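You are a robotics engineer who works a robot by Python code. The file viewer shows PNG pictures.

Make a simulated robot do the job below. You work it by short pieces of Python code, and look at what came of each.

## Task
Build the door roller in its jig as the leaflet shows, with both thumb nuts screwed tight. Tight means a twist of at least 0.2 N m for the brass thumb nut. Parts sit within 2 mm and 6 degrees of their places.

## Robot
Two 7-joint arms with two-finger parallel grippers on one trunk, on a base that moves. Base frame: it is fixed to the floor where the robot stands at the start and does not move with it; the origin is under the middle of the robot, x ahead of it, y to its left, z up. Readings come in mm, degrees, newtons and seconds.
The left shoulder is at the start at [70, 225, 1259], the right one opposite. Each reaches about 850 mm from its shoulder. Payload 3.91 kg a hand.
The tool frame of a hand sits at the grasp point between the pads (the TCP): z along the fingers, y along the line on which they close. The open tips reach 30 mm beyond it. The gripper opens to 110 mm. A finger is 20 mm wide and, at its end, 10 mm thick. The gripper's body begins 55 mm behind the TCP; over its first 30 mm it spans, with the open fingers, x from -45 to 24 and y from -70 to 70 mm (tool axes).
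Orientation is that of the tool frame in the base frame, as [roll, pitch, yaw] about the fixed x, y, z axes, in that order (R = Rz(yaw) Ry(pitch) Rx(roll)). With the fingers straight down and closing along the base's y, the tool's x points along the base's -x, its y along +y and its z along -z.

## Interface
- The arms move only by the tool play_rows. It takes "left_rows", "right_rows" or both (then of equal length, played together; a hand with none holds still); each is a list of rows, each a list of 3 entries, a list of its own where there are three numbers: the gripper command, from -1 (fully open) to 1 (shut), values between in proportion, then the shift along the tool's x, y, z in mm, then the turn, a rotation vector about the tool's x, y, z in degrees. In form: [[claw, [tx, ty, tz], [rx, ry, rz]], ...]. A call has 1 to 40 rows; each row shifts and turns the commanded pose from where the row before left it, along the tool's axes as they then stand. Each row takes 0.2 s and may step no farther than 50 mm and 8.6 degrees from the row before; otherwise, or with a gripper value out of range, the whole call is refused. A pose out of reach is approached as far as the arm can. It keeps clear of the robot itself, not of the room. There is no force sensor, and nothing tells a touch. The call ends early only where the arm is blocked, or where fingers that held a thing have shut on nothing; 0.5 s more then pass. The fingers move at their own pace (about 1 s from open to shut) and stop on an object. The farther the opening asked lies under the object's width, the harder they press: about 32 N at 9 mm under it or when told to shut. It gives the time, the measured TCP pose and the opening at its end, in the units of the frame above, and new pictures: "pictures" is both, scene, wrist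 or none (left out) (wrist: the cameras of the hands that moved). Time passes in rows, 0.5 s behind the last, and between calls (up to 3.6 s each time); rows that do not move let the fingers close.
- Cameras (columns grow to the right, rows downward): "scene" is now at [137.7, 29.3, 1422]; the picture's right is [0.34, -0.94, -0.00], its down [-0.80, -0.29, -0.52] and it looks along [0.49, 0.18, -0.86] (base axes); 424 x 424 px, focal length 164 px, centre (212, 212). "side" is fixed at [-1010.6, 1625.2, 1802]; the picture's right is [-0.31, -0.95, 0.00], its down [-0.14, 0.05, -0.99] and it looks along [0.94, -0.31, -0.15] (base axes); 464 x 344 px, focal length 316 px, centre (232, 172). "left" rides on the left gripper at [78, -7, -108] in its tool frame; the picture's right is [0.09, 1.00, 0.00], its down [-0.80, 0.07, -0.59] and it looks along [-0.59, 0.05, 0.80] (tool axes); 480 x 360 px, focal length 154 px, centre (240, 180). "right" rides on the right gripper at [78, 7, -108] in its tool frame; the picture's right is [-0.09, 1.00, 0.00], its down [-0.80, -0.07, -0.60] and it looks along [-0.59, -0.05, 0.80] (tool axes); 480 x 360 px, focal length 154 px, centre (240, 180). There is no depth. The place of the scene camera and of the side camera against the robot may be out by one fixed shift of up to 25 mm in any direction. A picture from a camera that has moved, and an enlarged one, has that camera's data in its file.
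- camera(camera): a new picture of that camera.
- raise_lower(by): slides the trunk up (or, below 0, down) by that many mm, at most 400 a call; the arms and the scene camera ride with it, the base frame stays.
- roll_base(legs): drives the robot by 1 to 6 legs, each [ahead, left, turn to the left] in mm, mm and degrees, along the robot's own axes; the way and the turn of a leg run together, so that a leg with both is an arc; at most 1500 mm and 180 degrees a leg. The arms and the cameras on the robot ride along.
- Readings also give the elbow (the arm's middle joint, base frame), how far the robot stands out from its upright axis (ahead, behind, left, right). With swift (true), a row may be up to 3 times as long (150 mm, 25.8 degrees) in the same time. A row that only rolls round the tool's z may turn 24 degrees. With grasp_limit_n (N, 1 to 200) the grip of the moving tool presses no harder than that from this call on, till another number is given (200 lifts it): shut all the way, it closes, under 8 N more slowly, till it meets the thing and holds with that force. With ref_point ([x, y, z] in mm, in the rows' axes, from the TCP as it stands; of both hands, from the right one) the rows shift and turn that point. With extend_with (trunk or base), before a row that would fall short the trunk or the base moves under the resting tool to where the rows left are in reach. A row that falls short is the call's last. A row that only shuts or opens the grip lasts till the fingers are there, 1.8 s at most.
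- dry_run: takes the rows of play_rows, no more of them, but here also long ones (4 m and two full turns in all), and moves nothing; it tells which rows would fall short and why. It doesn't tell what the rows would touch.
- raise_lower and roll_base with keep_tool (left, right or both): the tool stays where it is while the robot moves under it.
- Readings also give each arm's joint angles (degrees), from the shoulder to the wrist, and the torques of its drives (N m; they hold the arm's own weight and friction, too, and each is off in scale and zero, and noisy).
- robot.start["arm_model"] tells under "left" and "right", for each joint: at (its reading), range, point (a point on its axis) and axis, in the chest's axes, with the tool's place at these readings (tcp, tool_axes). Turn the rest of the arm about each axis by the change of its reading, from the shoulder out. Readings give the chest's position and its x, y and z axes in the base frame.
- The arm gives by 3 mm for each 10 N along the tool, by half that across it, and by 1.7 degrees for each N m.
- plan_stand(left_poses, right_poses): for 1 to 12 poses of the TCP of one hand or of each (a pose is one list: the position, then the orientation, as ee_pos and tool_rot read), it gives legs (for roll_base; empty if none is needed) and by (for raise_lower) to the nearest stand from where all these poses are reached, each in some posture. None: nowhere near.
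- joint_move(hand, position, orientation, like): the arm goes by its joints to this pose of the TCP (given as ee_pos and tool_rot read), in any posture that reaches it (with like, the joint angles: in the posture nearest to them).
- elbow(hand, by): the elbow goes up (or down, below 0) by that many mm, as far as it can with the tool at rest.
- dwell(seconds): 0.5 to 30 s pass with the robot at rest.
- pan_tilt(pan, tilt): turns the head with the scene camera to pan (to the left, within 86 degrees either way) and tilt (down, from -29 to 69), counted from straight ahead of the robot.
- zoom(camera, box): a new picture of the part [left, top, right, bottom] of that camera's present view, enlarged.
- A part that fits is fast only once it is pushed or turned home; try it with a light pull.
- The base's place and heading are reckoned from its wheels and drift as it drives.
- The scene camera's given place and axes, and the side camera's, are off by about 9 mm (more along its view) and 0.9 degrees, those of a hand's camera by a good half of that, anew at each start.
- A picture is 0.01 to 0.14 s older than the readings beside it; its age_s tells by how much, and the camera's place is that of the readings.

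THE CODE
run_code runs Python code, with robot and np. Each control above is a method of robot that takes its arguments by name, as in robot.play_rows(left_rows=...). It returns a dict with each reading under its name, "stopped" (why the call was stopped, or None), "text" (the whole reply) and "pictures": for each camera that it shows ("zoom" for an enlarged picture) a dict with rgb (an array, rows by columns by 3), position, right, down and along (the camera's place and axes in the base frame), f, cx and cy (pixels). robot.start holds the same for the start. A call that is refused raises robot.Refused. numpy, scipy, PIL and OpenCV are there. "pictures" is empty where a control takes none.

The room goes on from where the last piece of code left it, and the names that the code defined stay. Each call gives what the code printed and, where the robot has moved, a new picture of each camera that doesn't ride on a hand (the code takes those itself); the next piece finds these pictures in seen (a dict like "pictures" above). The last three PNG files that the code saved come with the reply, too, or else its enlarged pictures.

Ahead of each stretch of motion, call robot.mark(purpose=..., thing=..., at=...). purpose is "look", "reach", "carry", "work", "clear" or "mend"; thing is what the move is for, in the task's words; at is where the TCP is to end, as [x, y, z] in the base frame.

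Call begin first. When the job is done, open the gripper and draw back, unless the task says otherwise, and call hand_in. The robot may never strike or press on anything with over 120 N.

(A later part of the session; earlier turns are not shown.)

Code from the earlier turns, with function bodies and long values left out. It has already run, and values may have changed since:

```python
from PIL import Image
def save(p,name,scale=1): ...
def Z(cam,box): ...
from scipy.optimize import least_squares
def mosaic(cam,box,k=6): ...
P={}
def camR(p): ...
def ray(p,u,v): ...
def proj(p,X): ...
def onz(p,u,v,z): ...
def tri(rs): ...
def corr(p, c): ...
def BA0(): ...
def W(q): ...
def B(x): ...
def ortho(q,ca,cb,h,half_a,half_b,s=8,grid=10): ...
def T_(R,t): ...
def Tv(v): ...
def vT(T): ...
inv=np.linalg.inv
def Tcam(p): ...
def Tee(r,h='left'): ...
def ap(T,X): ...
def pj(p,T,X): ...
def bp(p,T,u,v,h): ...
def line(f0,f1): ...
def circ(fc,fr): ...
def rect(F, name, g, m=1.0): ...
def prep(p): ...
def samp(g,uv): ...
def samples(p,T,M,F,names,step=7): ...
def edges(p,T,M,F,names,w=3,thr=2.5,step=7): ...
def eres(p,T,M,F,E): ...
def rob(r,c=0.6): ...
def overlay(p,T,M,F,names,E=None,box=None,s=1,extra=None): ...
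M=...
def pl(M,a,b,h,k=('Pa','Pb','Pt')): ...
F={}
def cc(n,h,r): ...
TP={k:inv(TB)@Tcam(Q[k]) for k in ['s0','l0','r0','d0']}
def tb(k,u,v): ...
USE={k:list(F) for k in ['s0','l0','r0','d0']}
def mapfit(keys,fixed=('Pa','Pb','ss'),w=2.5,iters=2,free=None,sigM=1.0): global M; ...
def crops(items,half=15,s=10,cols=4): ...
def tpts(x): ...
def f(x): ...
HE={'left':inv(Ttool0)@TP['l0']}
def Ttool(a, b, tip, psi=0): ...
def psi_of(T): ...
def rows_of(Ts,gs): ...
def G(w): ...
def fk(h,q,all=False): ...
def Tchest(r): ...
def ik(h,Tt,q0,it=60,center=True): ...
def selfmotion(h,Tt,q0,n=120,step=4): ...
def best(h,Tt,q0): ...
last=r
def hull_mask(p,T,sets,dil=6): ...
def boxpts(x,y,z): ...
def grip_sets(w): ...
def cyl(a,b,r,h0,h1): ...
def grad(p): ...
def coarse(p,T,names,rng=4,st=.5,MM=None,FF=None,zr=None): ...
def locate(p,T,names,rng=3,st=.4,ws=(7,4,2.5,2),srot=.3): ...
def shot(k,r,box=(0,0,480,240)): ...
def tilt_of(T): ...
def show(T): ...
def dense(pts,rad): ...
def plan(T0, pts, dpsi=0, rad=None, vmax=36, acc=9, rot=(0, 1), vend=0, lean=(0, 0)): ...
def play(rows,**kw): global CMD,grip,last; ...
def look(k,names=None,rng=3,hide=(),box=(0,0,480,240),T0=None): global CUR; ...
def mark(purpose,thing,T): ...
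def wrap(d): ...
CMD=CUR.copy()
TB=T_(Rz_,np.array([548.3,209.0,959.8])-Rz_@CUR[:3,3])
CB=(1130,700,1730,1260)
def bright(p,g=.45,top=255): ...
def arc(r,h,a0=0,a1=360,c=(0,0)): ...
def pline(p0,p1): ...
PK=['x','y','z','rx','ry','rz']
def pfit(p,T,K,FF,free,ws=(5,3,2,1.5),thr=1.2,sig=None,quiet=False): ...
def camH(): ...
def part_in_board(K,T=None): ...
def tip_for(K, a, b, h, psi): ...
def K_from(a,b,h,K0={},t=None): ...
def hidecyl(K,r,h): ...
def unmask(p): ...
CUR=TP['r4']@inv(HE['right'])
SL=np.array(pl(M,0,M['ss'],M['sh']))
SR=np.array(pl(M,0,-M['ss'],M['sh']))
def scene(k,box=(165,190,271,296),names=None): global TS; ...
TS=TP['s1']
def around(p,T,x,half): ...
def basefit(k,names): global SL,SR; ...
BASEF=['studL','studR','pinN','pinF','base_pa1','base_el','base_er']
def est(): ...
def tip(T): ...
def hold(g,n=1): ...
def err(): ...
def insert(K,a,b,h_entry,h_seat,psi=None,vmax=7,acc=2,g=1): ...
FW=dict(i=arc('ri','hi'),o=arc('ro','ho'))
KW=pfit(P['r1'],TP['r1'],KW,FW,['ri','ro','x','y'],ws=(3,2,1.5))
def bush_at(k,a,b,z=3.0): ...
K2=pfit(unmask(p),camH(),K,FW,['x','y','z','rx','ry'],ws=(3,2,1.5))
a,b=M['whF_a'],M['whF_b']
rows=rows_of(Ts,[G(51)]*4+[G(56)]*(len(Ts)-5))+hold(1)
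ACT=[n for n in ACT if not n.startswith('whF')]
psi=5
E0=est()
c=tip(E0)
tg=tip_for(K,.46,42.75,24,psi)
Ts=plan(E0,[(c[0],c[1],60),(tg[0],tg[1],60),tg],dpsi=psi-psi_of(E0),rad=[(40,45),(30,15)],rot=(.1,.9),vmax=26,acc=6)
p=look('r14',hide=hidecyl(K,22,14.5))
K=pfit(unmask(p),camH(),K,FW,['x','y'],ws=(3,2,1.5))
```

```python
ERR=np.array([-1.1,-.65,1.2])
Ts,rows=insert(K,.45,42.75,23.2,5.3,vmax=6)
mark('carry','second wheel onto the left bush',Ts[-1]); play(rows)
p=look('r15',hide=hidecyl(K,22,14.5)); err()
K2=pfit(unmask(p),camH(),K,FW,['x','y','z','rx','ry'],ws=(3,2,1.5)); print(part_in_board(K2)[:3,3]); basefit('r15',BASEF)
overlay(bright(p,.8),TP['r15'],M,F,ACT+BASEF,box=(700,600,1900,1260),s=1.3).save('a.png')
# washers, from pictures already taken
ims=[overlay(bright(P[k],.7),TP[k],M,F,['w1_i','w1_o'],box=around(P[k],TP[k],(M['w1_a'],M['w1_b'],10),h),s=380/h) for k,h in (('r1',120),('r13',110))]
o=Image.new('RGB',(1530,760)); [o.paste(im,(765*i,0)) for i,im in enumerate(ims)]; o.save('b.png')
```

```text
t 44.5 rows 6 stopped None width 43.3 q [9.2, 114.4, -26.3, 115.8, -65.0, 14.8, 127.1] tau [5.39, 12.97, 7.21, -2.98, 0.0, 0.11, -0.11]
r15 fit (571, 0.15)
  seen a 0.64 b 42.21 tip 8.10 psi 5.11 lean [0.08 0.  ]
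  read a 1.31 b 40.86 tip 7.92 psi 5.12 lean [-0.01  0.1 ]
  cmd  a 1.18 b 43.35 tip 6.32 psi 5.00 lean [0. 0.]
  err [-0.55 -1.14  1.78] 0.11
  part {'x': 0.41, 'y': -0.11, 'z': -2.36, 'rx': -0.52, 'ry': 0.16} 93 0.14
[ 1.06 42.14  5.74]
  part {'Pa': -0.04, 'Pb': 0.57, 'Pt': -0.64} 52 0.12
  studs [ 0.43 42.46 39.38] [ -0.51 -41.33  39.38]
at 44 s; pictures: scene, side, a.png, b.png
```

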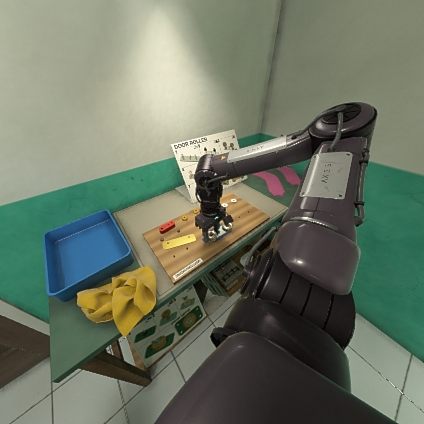

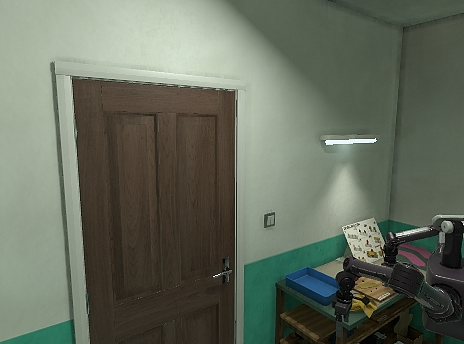

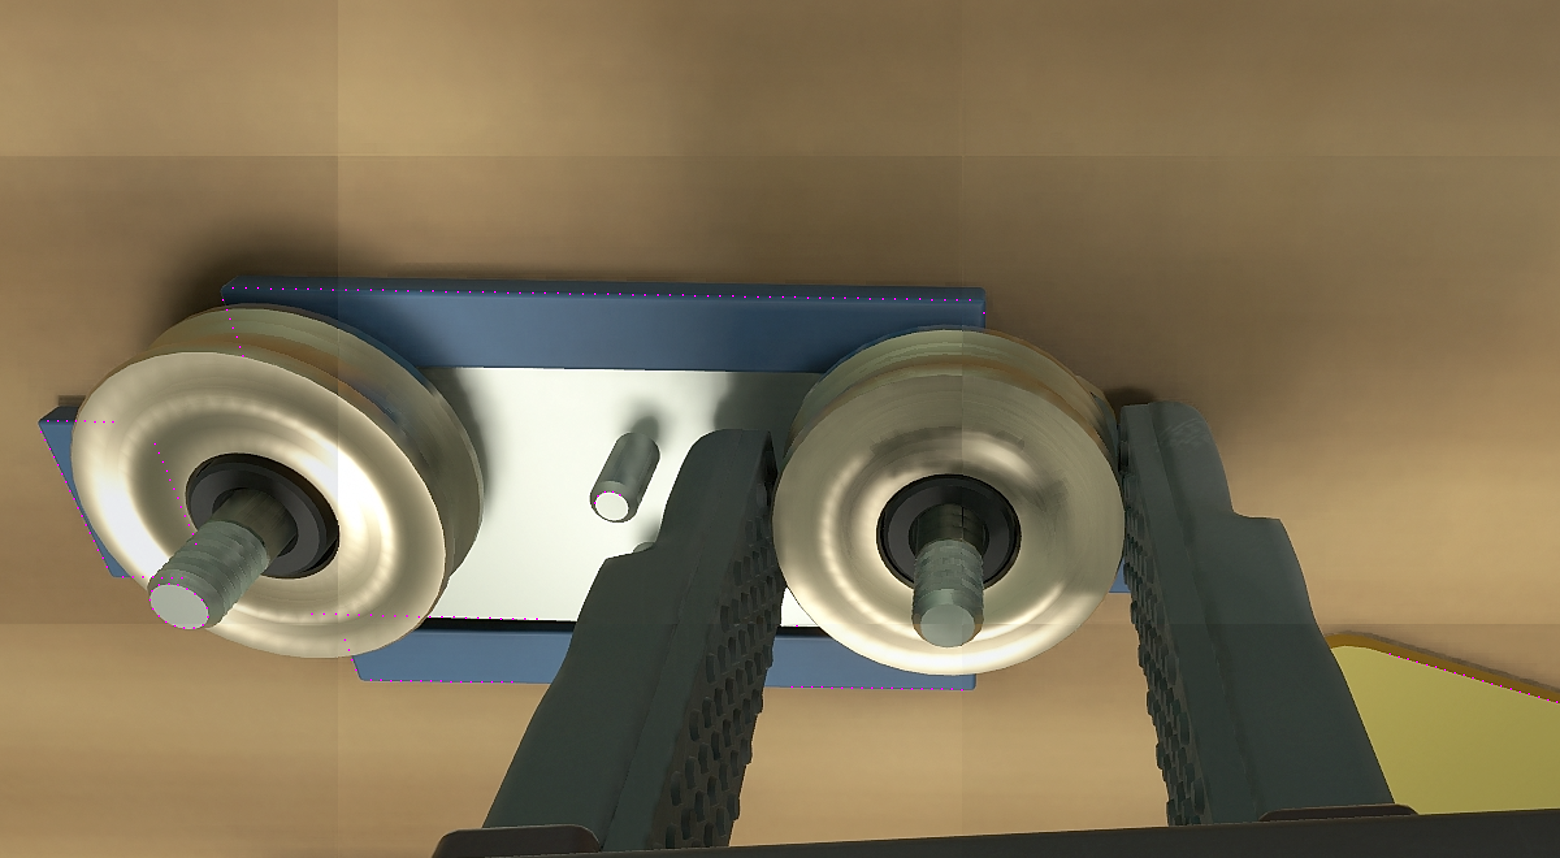

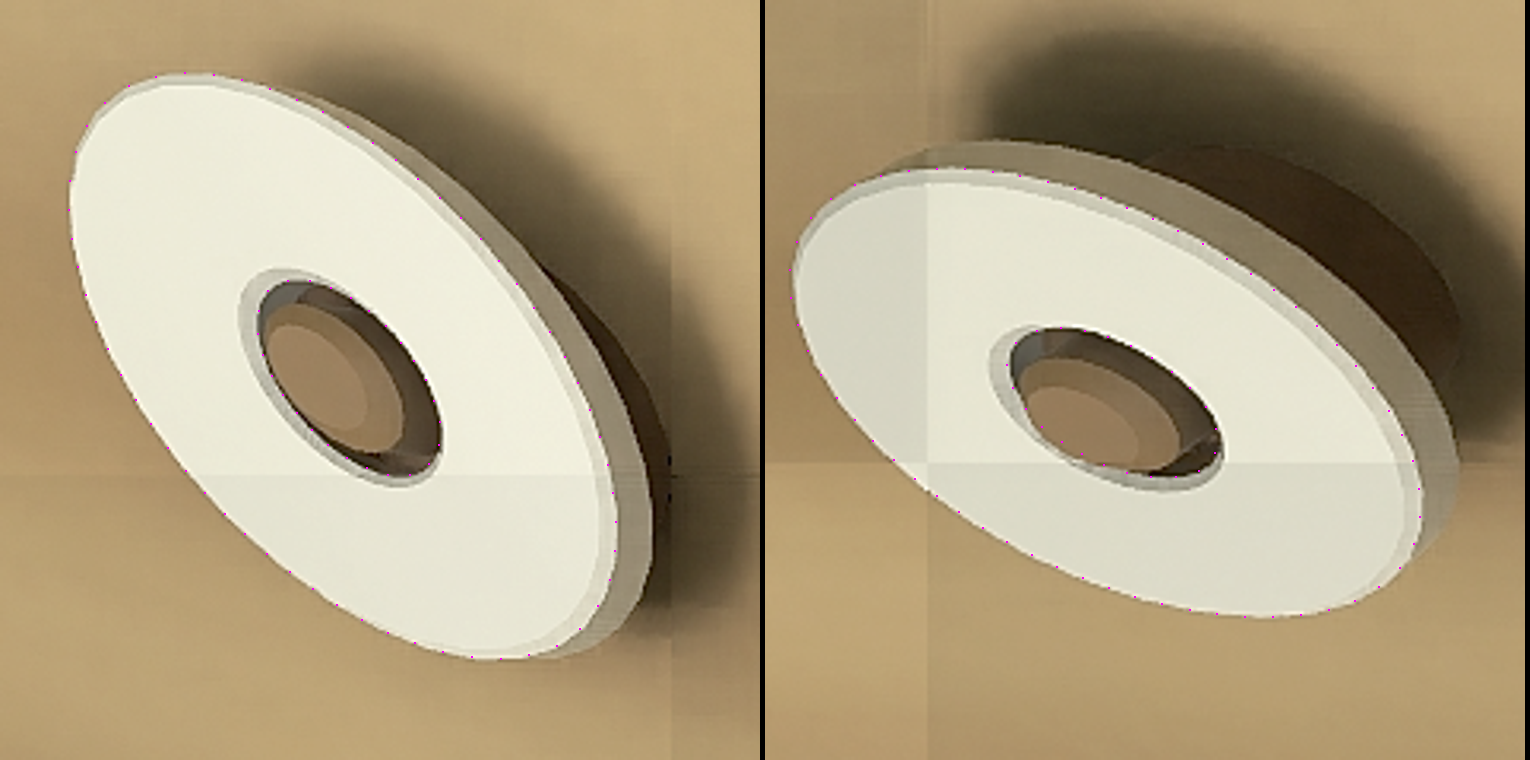

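```python
OCC=[cyl(0,42,22.5,6,20.5),cyl(0,-42,22.5,6,20.5)]
def look(k,names=None,rng=3,hide=(),box=(0,0,480,240),T0=None):
    global CUR
    p=shot(k,last,box); Tr=inv(TB)@Tee(last,'right')
    Ti=Tr.copy() if T0 is None else T0
    if T0 is None: Ti[:3,3]+=[-.3,.8,.5]
    if hide: p['mask']|=hull_mask(p,HE['right'],hide)
    m0=p['mask'].copy(); p['mask']|=hull_mask(p,Ti@HE['right'],OCC,8)
    USE[k]=list(names or ACT)
    TP[k],q=locate(p,Ti@HE['right'],USE[k],rng=rng); CUR=TP[k]@inv(HE['right']); p['cmd']=CMD.copy(); p['mask']=m0
    print(k,'fit',q); print('  seen',show(CUR)); print('  read',show(Tr)); print('  cmd ',show(CMD)); err()
    for n in('gx','gy'): p.pop(n,None)
    for kk in P:
        if kk!=k: P[kk].pop('g',None)
    return p
mark('clear','second wheel',CUR); play(hold(G(51)))
ERR=np.array([-1.3,.8,1.9])
E0=est(); c=tip(E0); a,b=M['w1_a'],M['w1_b']
Ts=plan(E0,[(c[0],c[1],62),(a,b,56),(a,b,8.3)],dpsi=5-psi_of(E0),rad=[(17,30),(60,34)],rot=(.15,.8),acc=8)
rows=rows_of(Ts,[G(51)]*5+[G(40)]*(len(Ts)-6))+hold(1); print(robot.dry_run(right_rows=rows)['text'])
mark('reach','first white washer',Ts[-1]); play(rows)
ACT=[n for n in ACT if not n.startswith('w1')]
p=look('r16')
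FS=dict(i=arc('ri','hi'),o=arc('ro','ho'))
KS=dict(ri=M['wri'],hi=2.1,ro=M['wro'],ho=2.1)
K=K_from(a,b,M['wh']-2.1,KS); print({n:round(float(K[n]),2) for n in PK}); K['y']=0
K=pfit(unmask(p),camH(),K,FS,['x','y'],ws=(5,3,2)); _=pfit(unmask(p),camH(),K,FS,['x','y','z','rx','ry'],ws=(2,1.5))
overlay(bright(p,.8),camH(),K,FS,list(FS),box=CB,s=2).save('a.png')
```

```text
t 45.2 rows 1 stopped None width 51.0 q [9.3, 114.5, -26.4, 116.0, -64.9, 14.8, 127.2] tau [4.12, 12.46, 7.89, -3.12, -0.04, 0.0, -0.04]
every row is in reach
t 48.9 rows 14 stopped None width 25.9 q [-34.2, 117.4, -7.0, 64.2, -57.4, 38.7, 98.6] tau [8.26, 14.21, 4.96, -5.84, -0.07, -0.09, -0.07]
r16 fit (549, 0.38)
  seen a 117.39 b -134.79 tip 8.61 psi 5.11 lean [0.06 0.11]
  read a 118.33 b -135.93 tip 7.82 psi 5.12 lean [-0.12  0.19]
  cmd  a 118.07 b -135.44 tip 6.40 psi 5.00 lean [0. 0.]
  err [-0.68  0.65  2.21] 0.11
{'x': -0.61, 'y': 0.21, 'z': 1.3, 'rx': 0.0, 'ry': 0.0, 'rz': 0.0}
  part {'x': -0.49, 'y': 0.0} 76 0.24
  part {'x': -0.67, 'y': -0.01, 'z': 1.62, 'rx': -0.64, 'ry': 0.12} 76 0.16
at 49 s; pictures: scene, side, a.png
```

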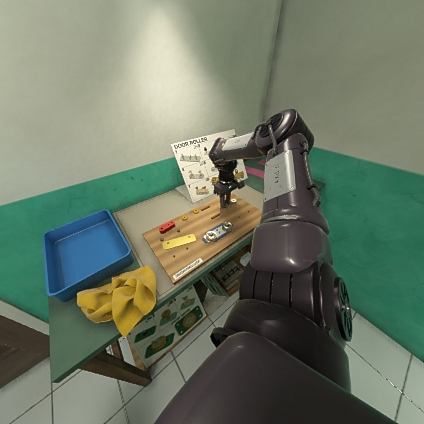

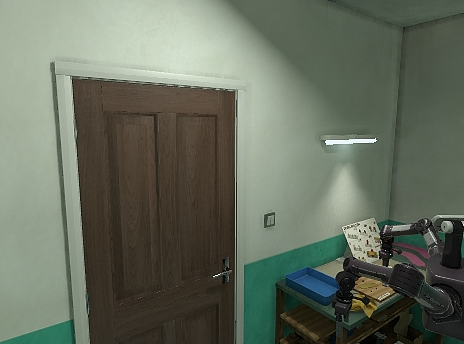

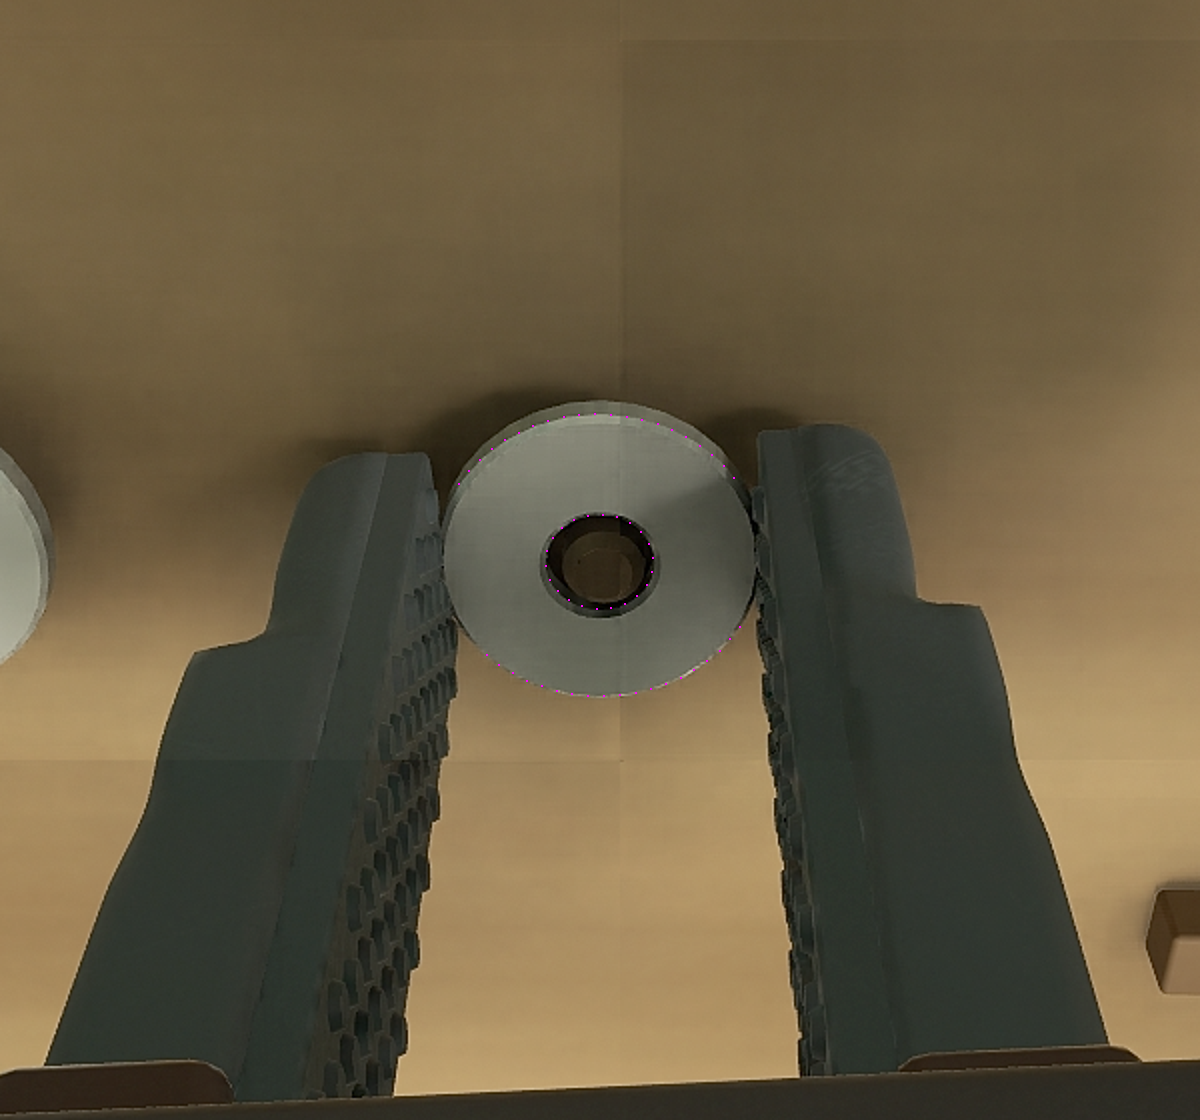

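```python
K['z']=1.45
psi=5; ERR=np.array([-.8,-.5,1.4]); E0=est(); c=tip(E0); tg=tip_for(K,SL[0],SL[1],SL[2]+2.5,psi)
Ts=plan(E0,[(c[0],c[1],60),(tg[0],tg[1],60),tg],dpsi=psi-psi_of(E0),rad=[(36,50),(45,16)],rot=(.1,.9),vmax=34,acc=7)
mark('carry','first white washer onto the left stud',Ts[-1]); play(rows_of(Ts,[1]*(len(Ts)-1)))
p=look('r17',hide=hidecyl(K,14,3))
K=pfit(unmask(p),camH(),K,FS,['x','y'],ws=(3,2,1.5)); _=pfit(unmask(p),camH(),K,FS,['x','y','z','rx','ry'],ws=(2,1.5)); print(part_in_board(K)[:3,3]); basefit('r17',BASEF)
overlay(bright(p,.8),TP['r17'],M,F,ACT+BASEF,box=(700,600,1900,1260),s=1.3).save('a.png')
```

```text
t 51.9 rows 13 stopped None width 25.9 q [12.9, 116.3, -24.6, 116.3, -69.1, 18.5, 126.8] tau [5.2, 12.03, 7.41, -3.29, 0.05, -0.01, -0.07]
r17 fit (627, 0.14)
  seen a 0.11 b 43.01 tip 40.40 psi 5.07 lean [-0.    0.12]
  read a 1.15 b 42.93 tip 40.52 psi 5.12 lean [-0.12  0.19]
  cmd  a 1.72 b 43.01 tip 39.03 psi 5.00 lean [0. 0.]
  err [-1.62 -0.    1.36] 0.07
  part {'x': -0.57, 'y': -0.01} 74 0.21
  part {'x': -0.6, 'y': -0.03, 'z': 1.5, 'rx': -0.82, 'ry': 0.02} 74 0.13
[-0.46 42.94 41.85]
  part {'Pa': -0.03, 'Pb': 0.56, 'Pt': -0.7} 72 0.19
  studs [ 0.48 42.46 39.38] [ -0.54 -41.33  39.38]
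at 52 s; pictures: scene, side, a.png
```

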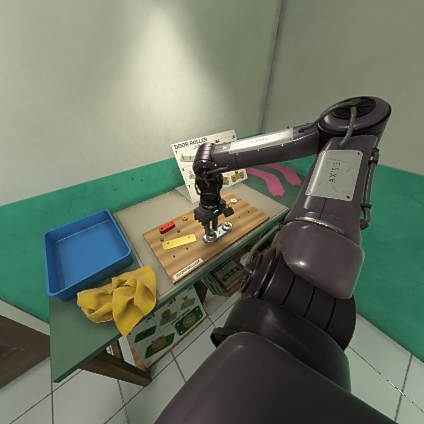

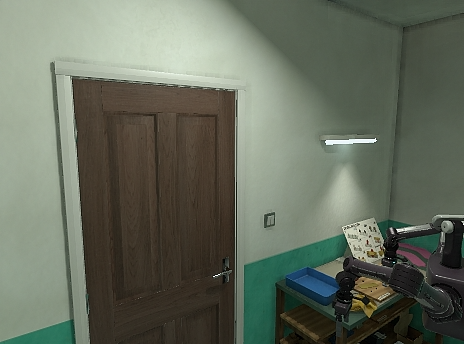

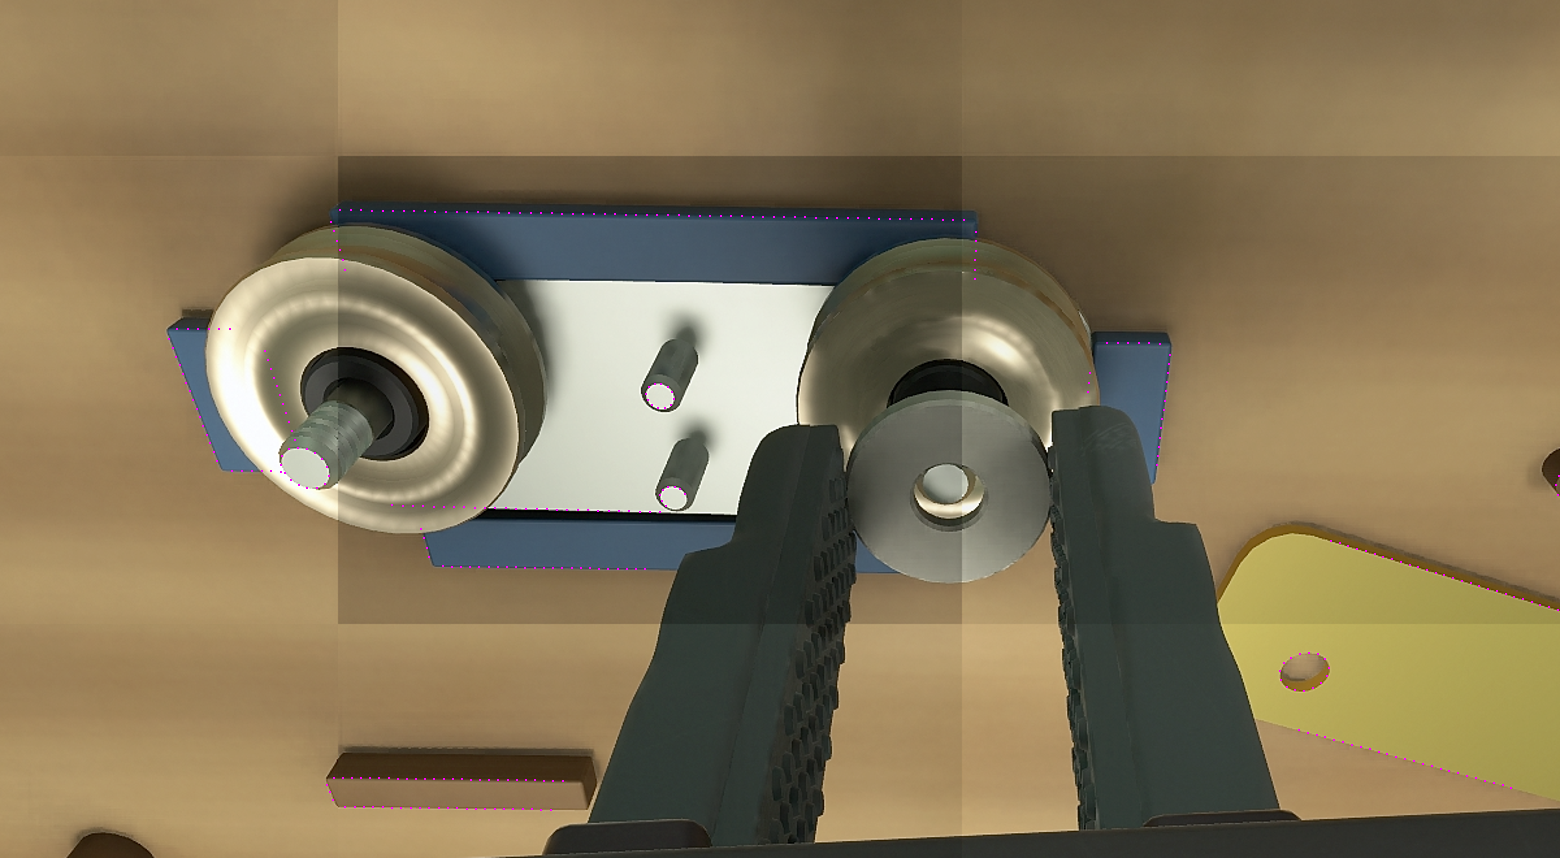

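```python
ERR=np.array([-1.25,-.35,1.2])
Ts,rows=insert(K,SL[0],SL[1],SL[2]+1.5,22.2,vmax=5,acc=1.5)
mark('carry','first white washer onto the left stud',Ts[-1]); play(rows)
p=look('r18',hide=hidecyl(K,14,3))
K2=pfit(unmask(p),camH(),K,FS,['x','y','z','rx','ry'],ws=(3,2,1.5)); print(part_in_board(K2)[:3,3]); basefit('r18',BASEF)
overlay(bright(p,.8),TP['r18'],M,F,ACT+BASEF,box=(700,600,1900,1260),s=1.3).save('a.png')
```

```text
t 53.7 rows 8 stopped None width 25.9 q [10.7, 114.2, -24.8, 115.5, -68.0, 15.9, 126.8] tau [5.73, 11.2, 8.02, -3.41, 0.65, -0.08, 0.02]
r18 fit (547, 0.14)
  seen a 1.66 b 42.91 tip 21.53 psi 5.05 lean [-0.07 -0.01]
  read a 2.94 b 42.48 tip 21.22 psi 5.12 lean [-0.1  -0.01]
  cmd  a 2.29 b 42.87 tip 19.55 psi 5.00 lean [0. 0.]
  err [-0.63  0.04  1.98] 0.05
  part {'x': -0.75, 'y': -0.03, 'z': 1.69, 'rx': -0.82, 'ry': 0.37} 68 0.15
[ 0.91 42.82 23.22]
  part {'Pa': 0.01, 'Pb': 0.56, 'Pt': -0.67} 77 0.15
  studs [ 0.5  42.46 39.38] [ -0.48 -41.34  39.38]
at 54 s; pictures: scene, side, a.png
```

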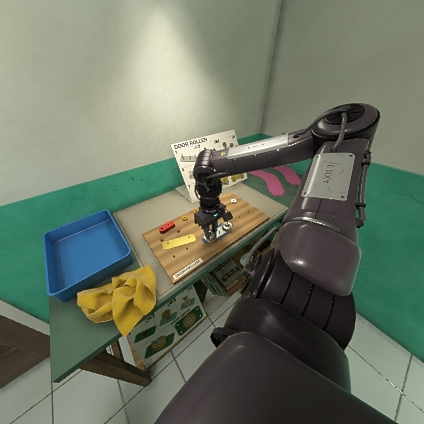

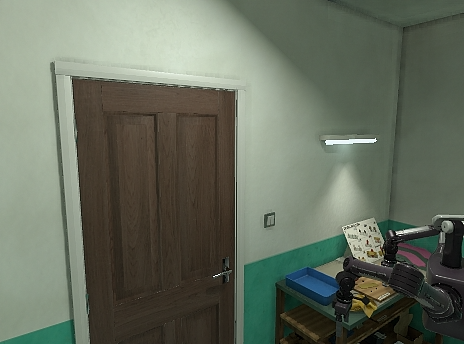

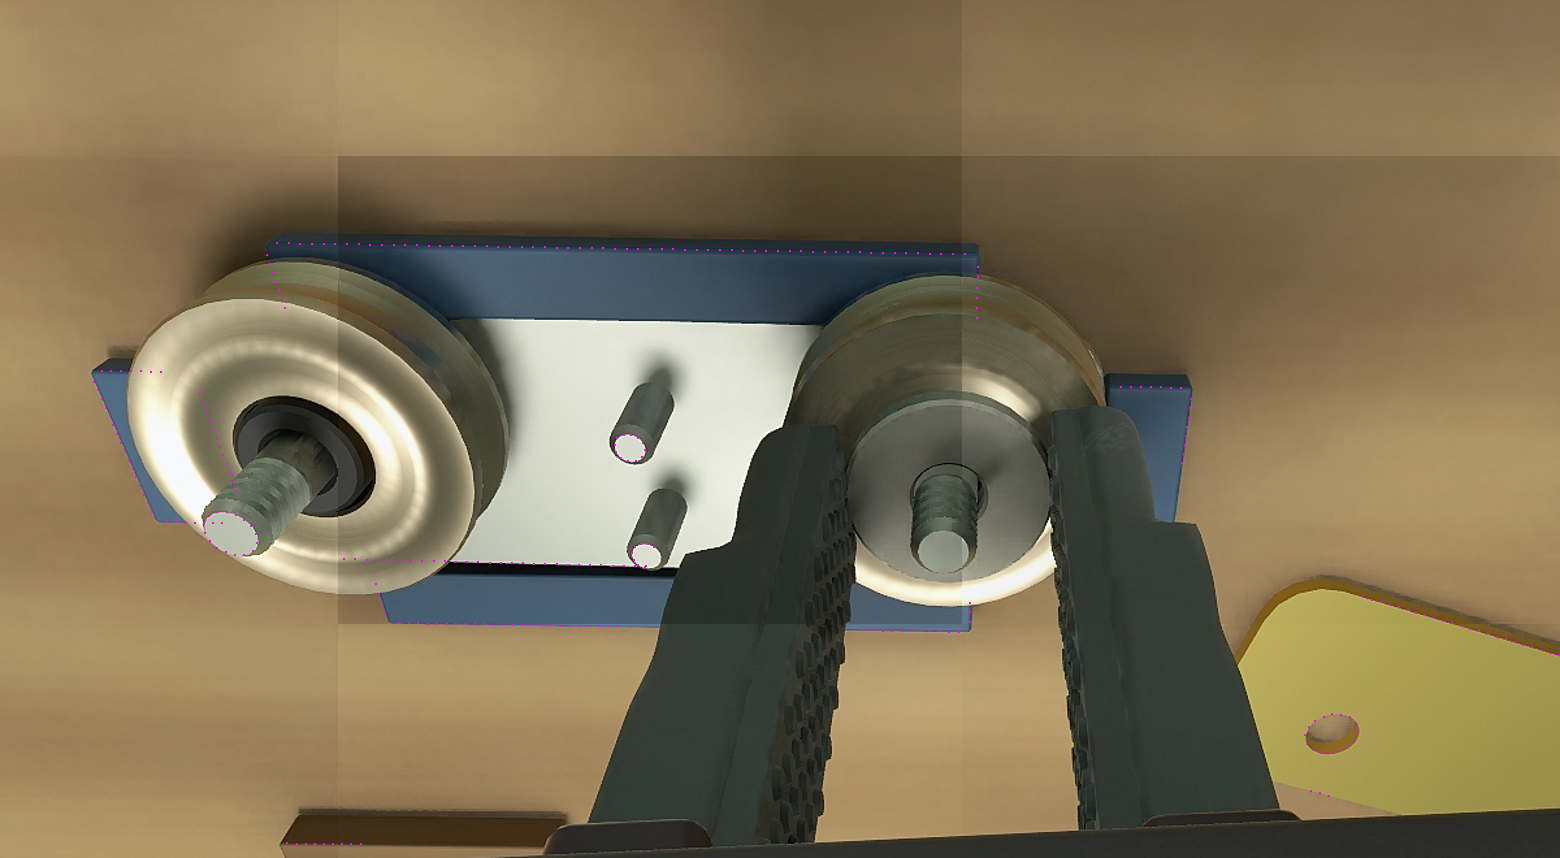

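```python
mark('clear','first white washer',CUR); play([[1,[0,0,.9],[0,0,0]]]+hold(G(38)))
ERR=np.array([-.9,.7,2.2])
E0=est(); c=tip(E0); a,b=M['w2_a'],M['w2_b']
Ts=plan(E0,[(c[0],c[1],62),(a,b,56),(a,b,8.8)],dpsi=5-psi_of(E0),rad=[(17,30),(60,34)],rot=(.15,.8),acc=8)
rows=rows_of(Ts,[G(38)]*(len(Ts)-1))+hold(1); print(robot.dry_run(right_rows=rows)['text'])
mark('reach','second white washer',Ts[-1]); play(rows)
ACT=[n for n in ACT if not n.startswith('w2')]
p=look('r19')
K=K_from(a,b,M['wh']-2.1,KS); print({n:round(float(K[n]),2) for n in PK}); K['y']=0
K=pfit(unmask(p),camH(),K,FS,['x','y'],ws=(5,3,2)); K2=pfit(unmask(p),camH(),K,FS,['x','y','z','rx','ry'],ws=(2,1.5))
overlay(bright(p,.8),camH(),K,FS,list(FS),box=CB,s=1.5).save('a.png')
save(Z('scene',[190,205,243,258]),'b.png',2)
```

```text
t 55.2 rows 2 stopped None width 37.8 q [11.1, 114.2, -25.3, 115.7, -67.7, 15.8, 126.7] tau [4.36, 11.31, 6.79, -2.42, -0.16, 0.27, -0.02]
every row is in reach
t 59.6 rows 15 stopped None width 25.6 q [-44.7, 117.2, -7.3, 50.5, -53.4, 48.1, 92.9] tau [8.29, 12.47, 3.79, -6.24, -0.19, -0.03, 0.01]
r19 fit (372, 0.22)
  seen a 116.54 b -195.35 tip 7.96 psi 5.14 lean [ 0.03 -0.02]
  read a 117.67 b -196.66 tip 8.12 psi 5.12 lean [ 0.01 -0.1 ]
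  cmd  a 117.69 b -195.19 tip 6.60 psi 5.00 lean [0. 0.]
  err [-1.15 -0.17  1.36] 0.14
{'x': 0.33, 'y': 0.84, 'z': 1.95, 'rx': 0.0, 'ry': 0.0, 'rz': 0.0}
  part {'x': -0.0, 'y': 0.01} 76 0.14
  part {'x': 0.12, 'y': -0.01, 'z': 1.73, 'rx': -0.06, 'ry': 0.01} 76 0.11
at 68 s; pictures: scene, side, a.png, b.png
```

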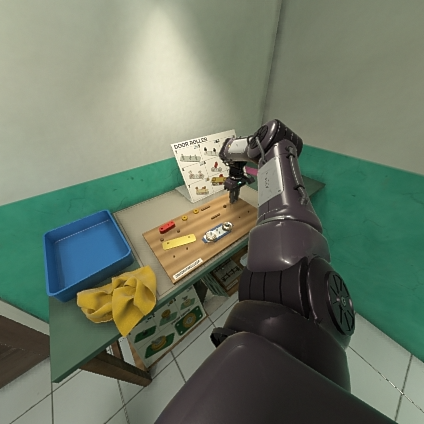

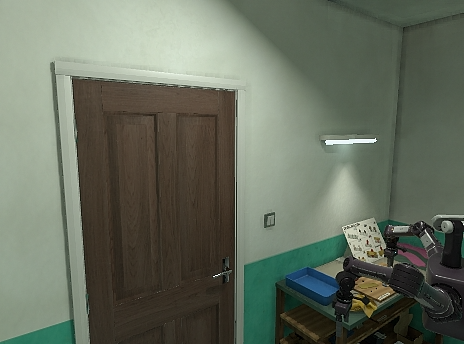

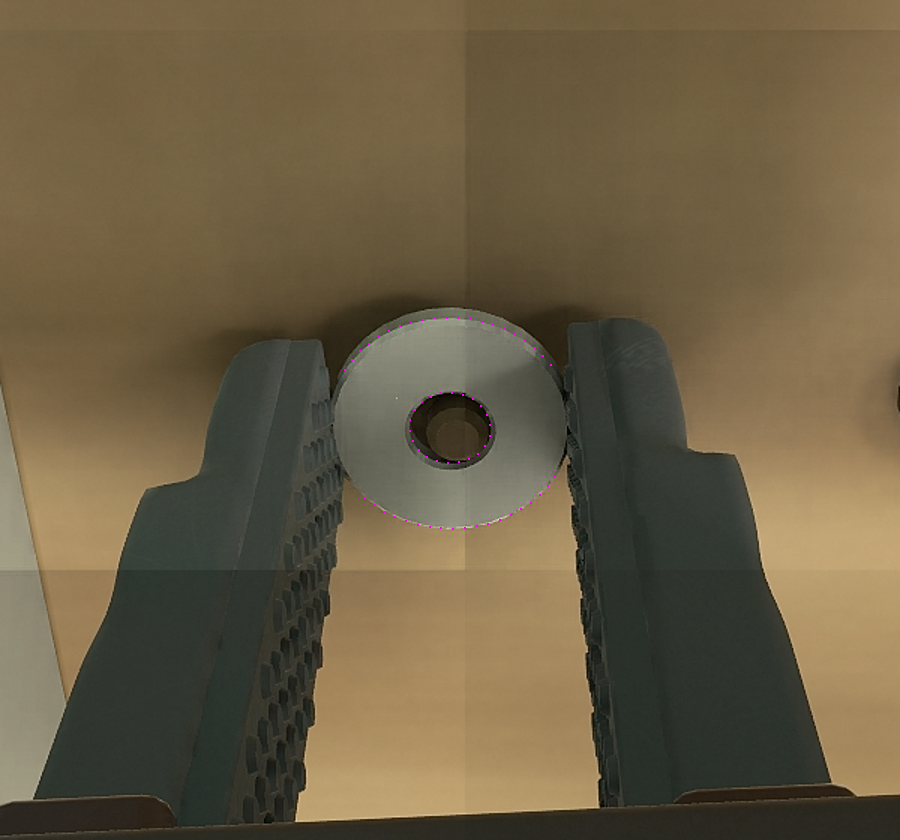

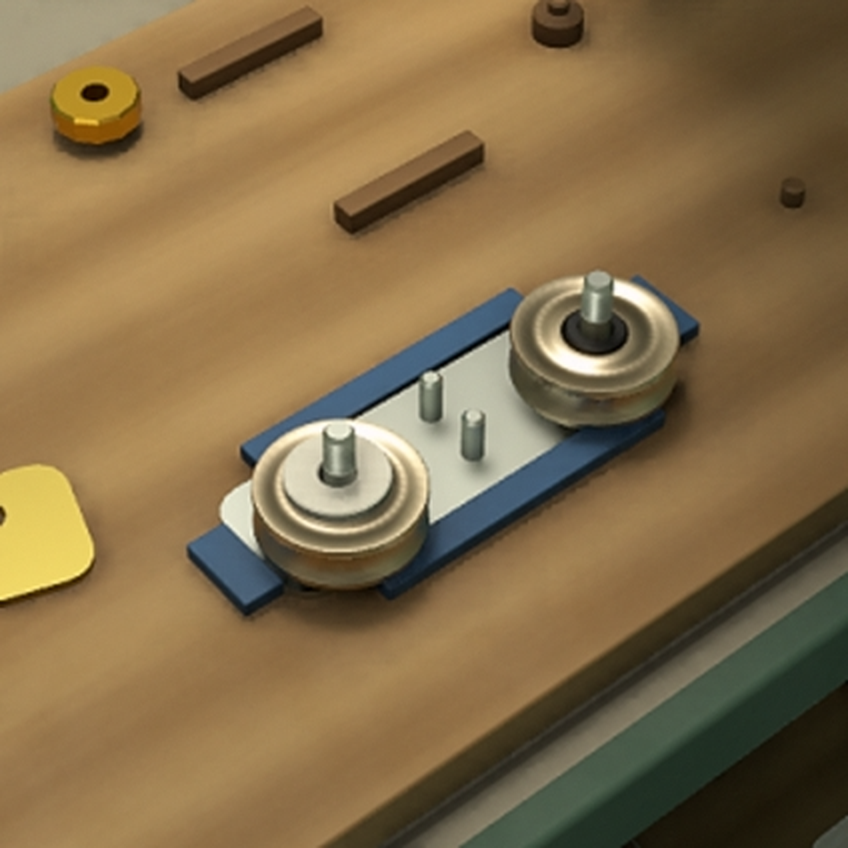

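```python
K['z']=1.85;K['x']=.05
psi=5; ERR=np.array([-.8,.2,1.5]); E0=est(); c=tip(E0); tg=tip_for(K,SR[0],SR[1],SR[2]+2.5,psi)
Ts=plan(E0,[(c[0],c[1],60),(tg[0],tg[1],60),tg],dpsi=psi-psi_of(E0),rad=[(36,50),(45,16)],rot=(.1,.9),vmax=34,acc=7)
mark('carry','second white washer onto the right stud',Ts[-1]); play(rows_of(Ts,[1]*(len(Ts)-1)))
p=look('r20',hide=hidecyl(K,14,3))
K=pfit(unmask(p),camH(),K,FS,['x','y'],ws=(3,2,1.5)); _=pfit(unmask(p),camH(),K,FS,['x','y','z','rx','ry'],ws=(2,1.5)); print(part_in_board(K)[:3,3]); basefit('r20',BASEF)
_=pfit(p,TP['r20'],{**KS,'x':SL[0],'y':SL[1],'z':21.2,'rx':0,'ry':0,'rz':0},FS,['x','y','z'],ws=(6,4,2))
overlay(bright(p,.8),TP['r20'],M,F,ACT+BASEF,box=(1000,600,2200,1260),s=1.3).save('a.png')
```

```text
t 70.6 rows 12 stopped None width 25.6 q [22.2, 119.5, -40.3, 107.9, -67.0, 21.0, 112.2] tau [4.25, 13.64, 7.32, -3.74, 0.06, -0.12, -0.12]
r20 fit (561, 0.15)
  seen a -2.29 b -41.08 tip 39.14 psi 5.10 lean [ 0.12 -0.13]
  read a -1.88 b -42.63 tip 38.12 psi 5.12 lean [ 0.01 -0.1 ]
  cmd  a 0.28 b -41.55 tip 38.53 psi 5.00 lean [0. 0.]
  err [-2.56  0.47  0.61] 0.1
  part {'x': 0.02, 'y': 0.01} 73 0.18
  part {'x': -0.06, 'y': 0.02, 'z': 1.96, 'rx': 0.14, 'ry': 0.38} 73 0.17
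[ -2.27 -41.06  40.99]
  part {'Pa': -0.01, 'Pb': 0.54, 'Pt': -0.57} 72 0.24
  studs [ 0.41 42.44 39.38] [ -0.42 -41.35  39.38]
  part {'x': -0.73, 'y': 41.35, 'z': 24.23} 80 0.42
at 71 s; pictures: scene, side, a.png
```

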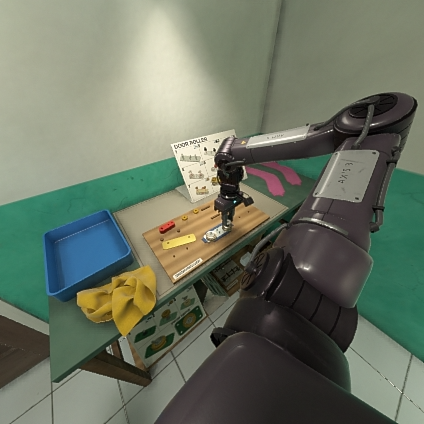

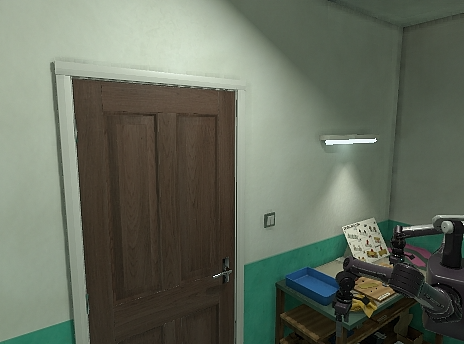

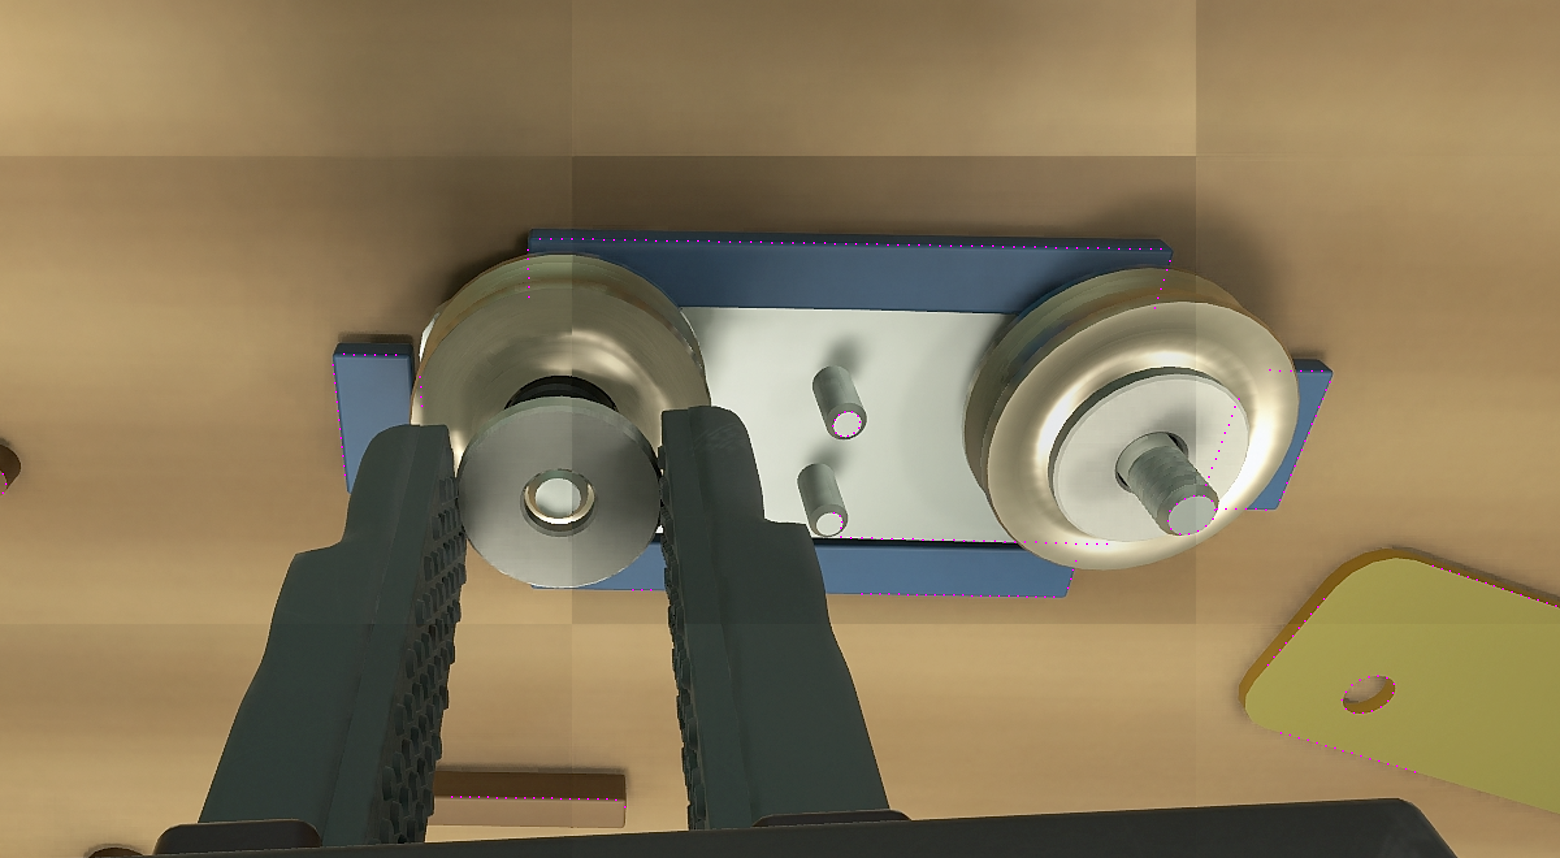

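```python
def mfit(views,K,free,ws=(5,3,2,1.5),thr=1.5,sig=None):
    # views: (picture, camera pose, features)
    K=dict(K); x0=np.array([K[n] for n in free],float); x=x0.copy(); sg=np.array([(sig or {}).get(n,3) for n in free])
    for w in ws:
        E=[edges(p,T,K,FF,list(FF),w if p['cam']=='right' else max(1.5,w/2),thr,step=4) for p,T,FF in views]
        f=lambda x:np.concatenate([eres(p,T,{**K,**dict(zip(free,x))},FF,e) for (p,T,FF),e in zip(views,E)])
        x=least_squares(lambda x:np.r_[rob(f(x),max(.5,w/4))/.5,(x-x0)/sg],x).x; K.update(zip(free,map(float,x)))
    e=f(x); print('  part',{n:round(K[n],2) for n in free},len(e),round(float(np.median(np.abs(e))),2)); return K
ps=scene('s20')
Kw=mfit([(p,TP['r20'],{'o':FS['o']}),(ps,TS,{'o':FS['o']})],{**KS,'x':SL[0],'y':SL[1],'z':21.5,'rx':0,'ry':0,'rz':0},['x','y','z'])
def side(ims):
    o=Image.new('RGB',(sum(i.width+5 for i in ims),max(i.height for i in ims))); x=0
    for i in ims: o.paste(i,(x,0)); x+=i.width+5
    return o
side([overlay(p,TP['r20'],Kw,FS,list(FS),box=around(p,TP['r20'],(0,42,23),130),s=3),overlay(ps,TS,Kw,FS,list(FS),box=around(ps,TS,(0,42,23),50),s=7.8)]).save('a.png')
```

```text
s20 (566, 0.13)
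  part {'x': 0.85, 'y': 42.97, 'z': 21.64} 86 0.12
at 71 s; pictures: a.png
```

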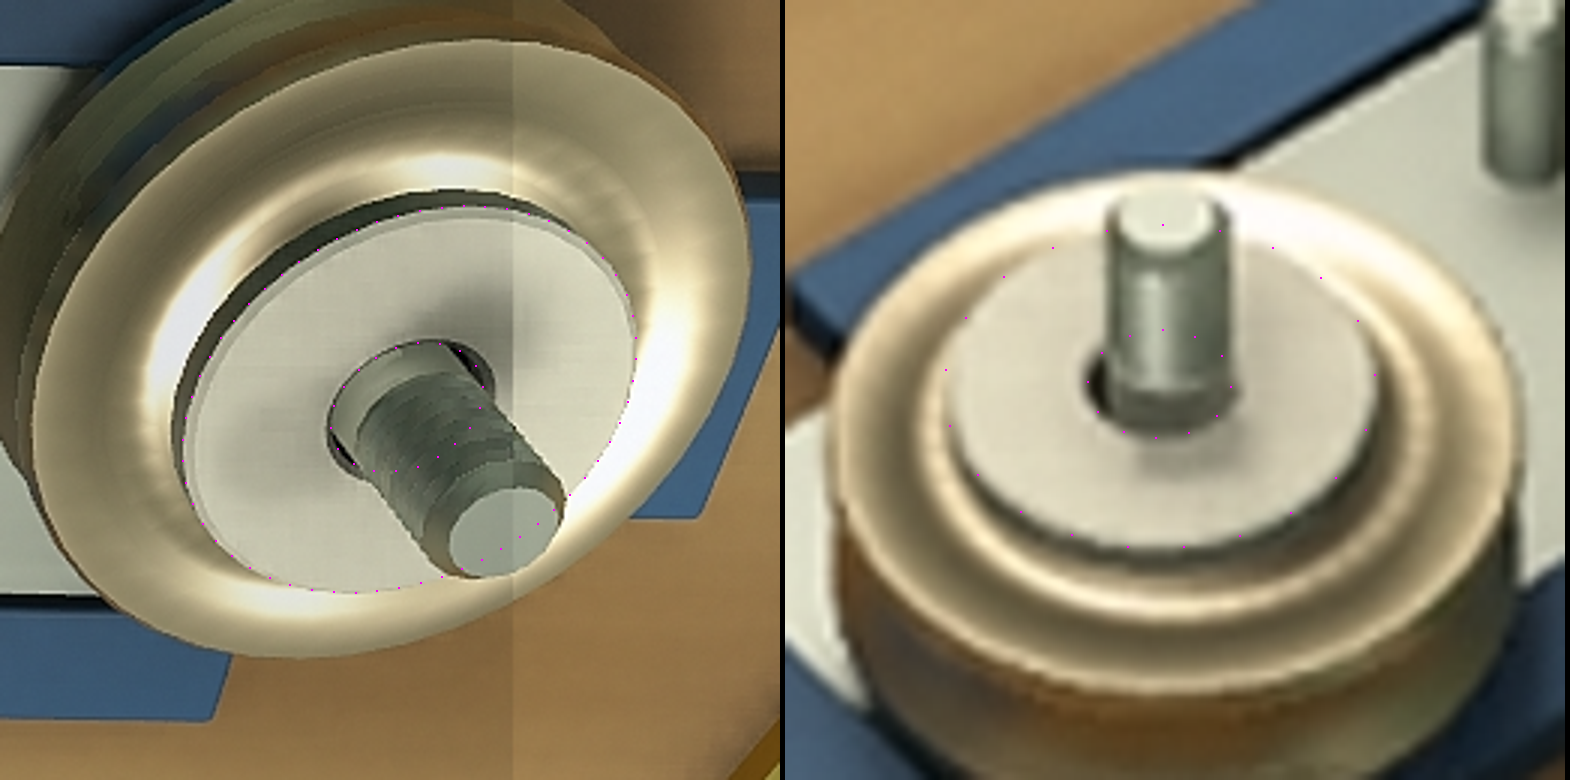

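```python
def shift(d,g=1,n=1,dpsi=0):
    v=CMD[:3,:3].T@np.array(d,float)/n; return [[float(g),[float(x) for x in v],[0,0,float(-dpsi/n)]]]*n
play(shift([1.7,-.25,0]))
p=look('r21',hide=hidecyl(K,14,3))
K=pfit(unmask(p),camH(),K,FS,['x','y'],ws=(3,2,1.5)); print(part_in_board(K)[:3,3],SR)
```

```text
t 71.2 rows 1 stopped None width 25.6 q [21.6, 119.1, -39.5, 107.3, -67.4, 21.1, 112.0] tau [3.68, 12.8, 7.6, -3.44, -0.16, 0.06, 0.02]
r21 fit (588, 0.15)
  seen a 0.69 b -41.15 tip 39.91 psi 5.13 lean [ 0.17 -0.14]
  read a 1.71 b -41.88 tip 39.52 psi 5.12 lean [ 0.01 -0.1 ]
  cmd  a 1.98 b -41.80 tip 38.53 psi 5.00 lean [0. 0.]
  err [-1.29  0.65  1.38] 0.13
  part {'x': 0.01, 'y': 0.01} 76 0.16
[  0.69 -41.13  41.76] [ -0.42 -41.35  39.38]
at 71 s; pictures: scene, side, 620_zoom.png, 621_zoom.png, 622_zoom.png
```

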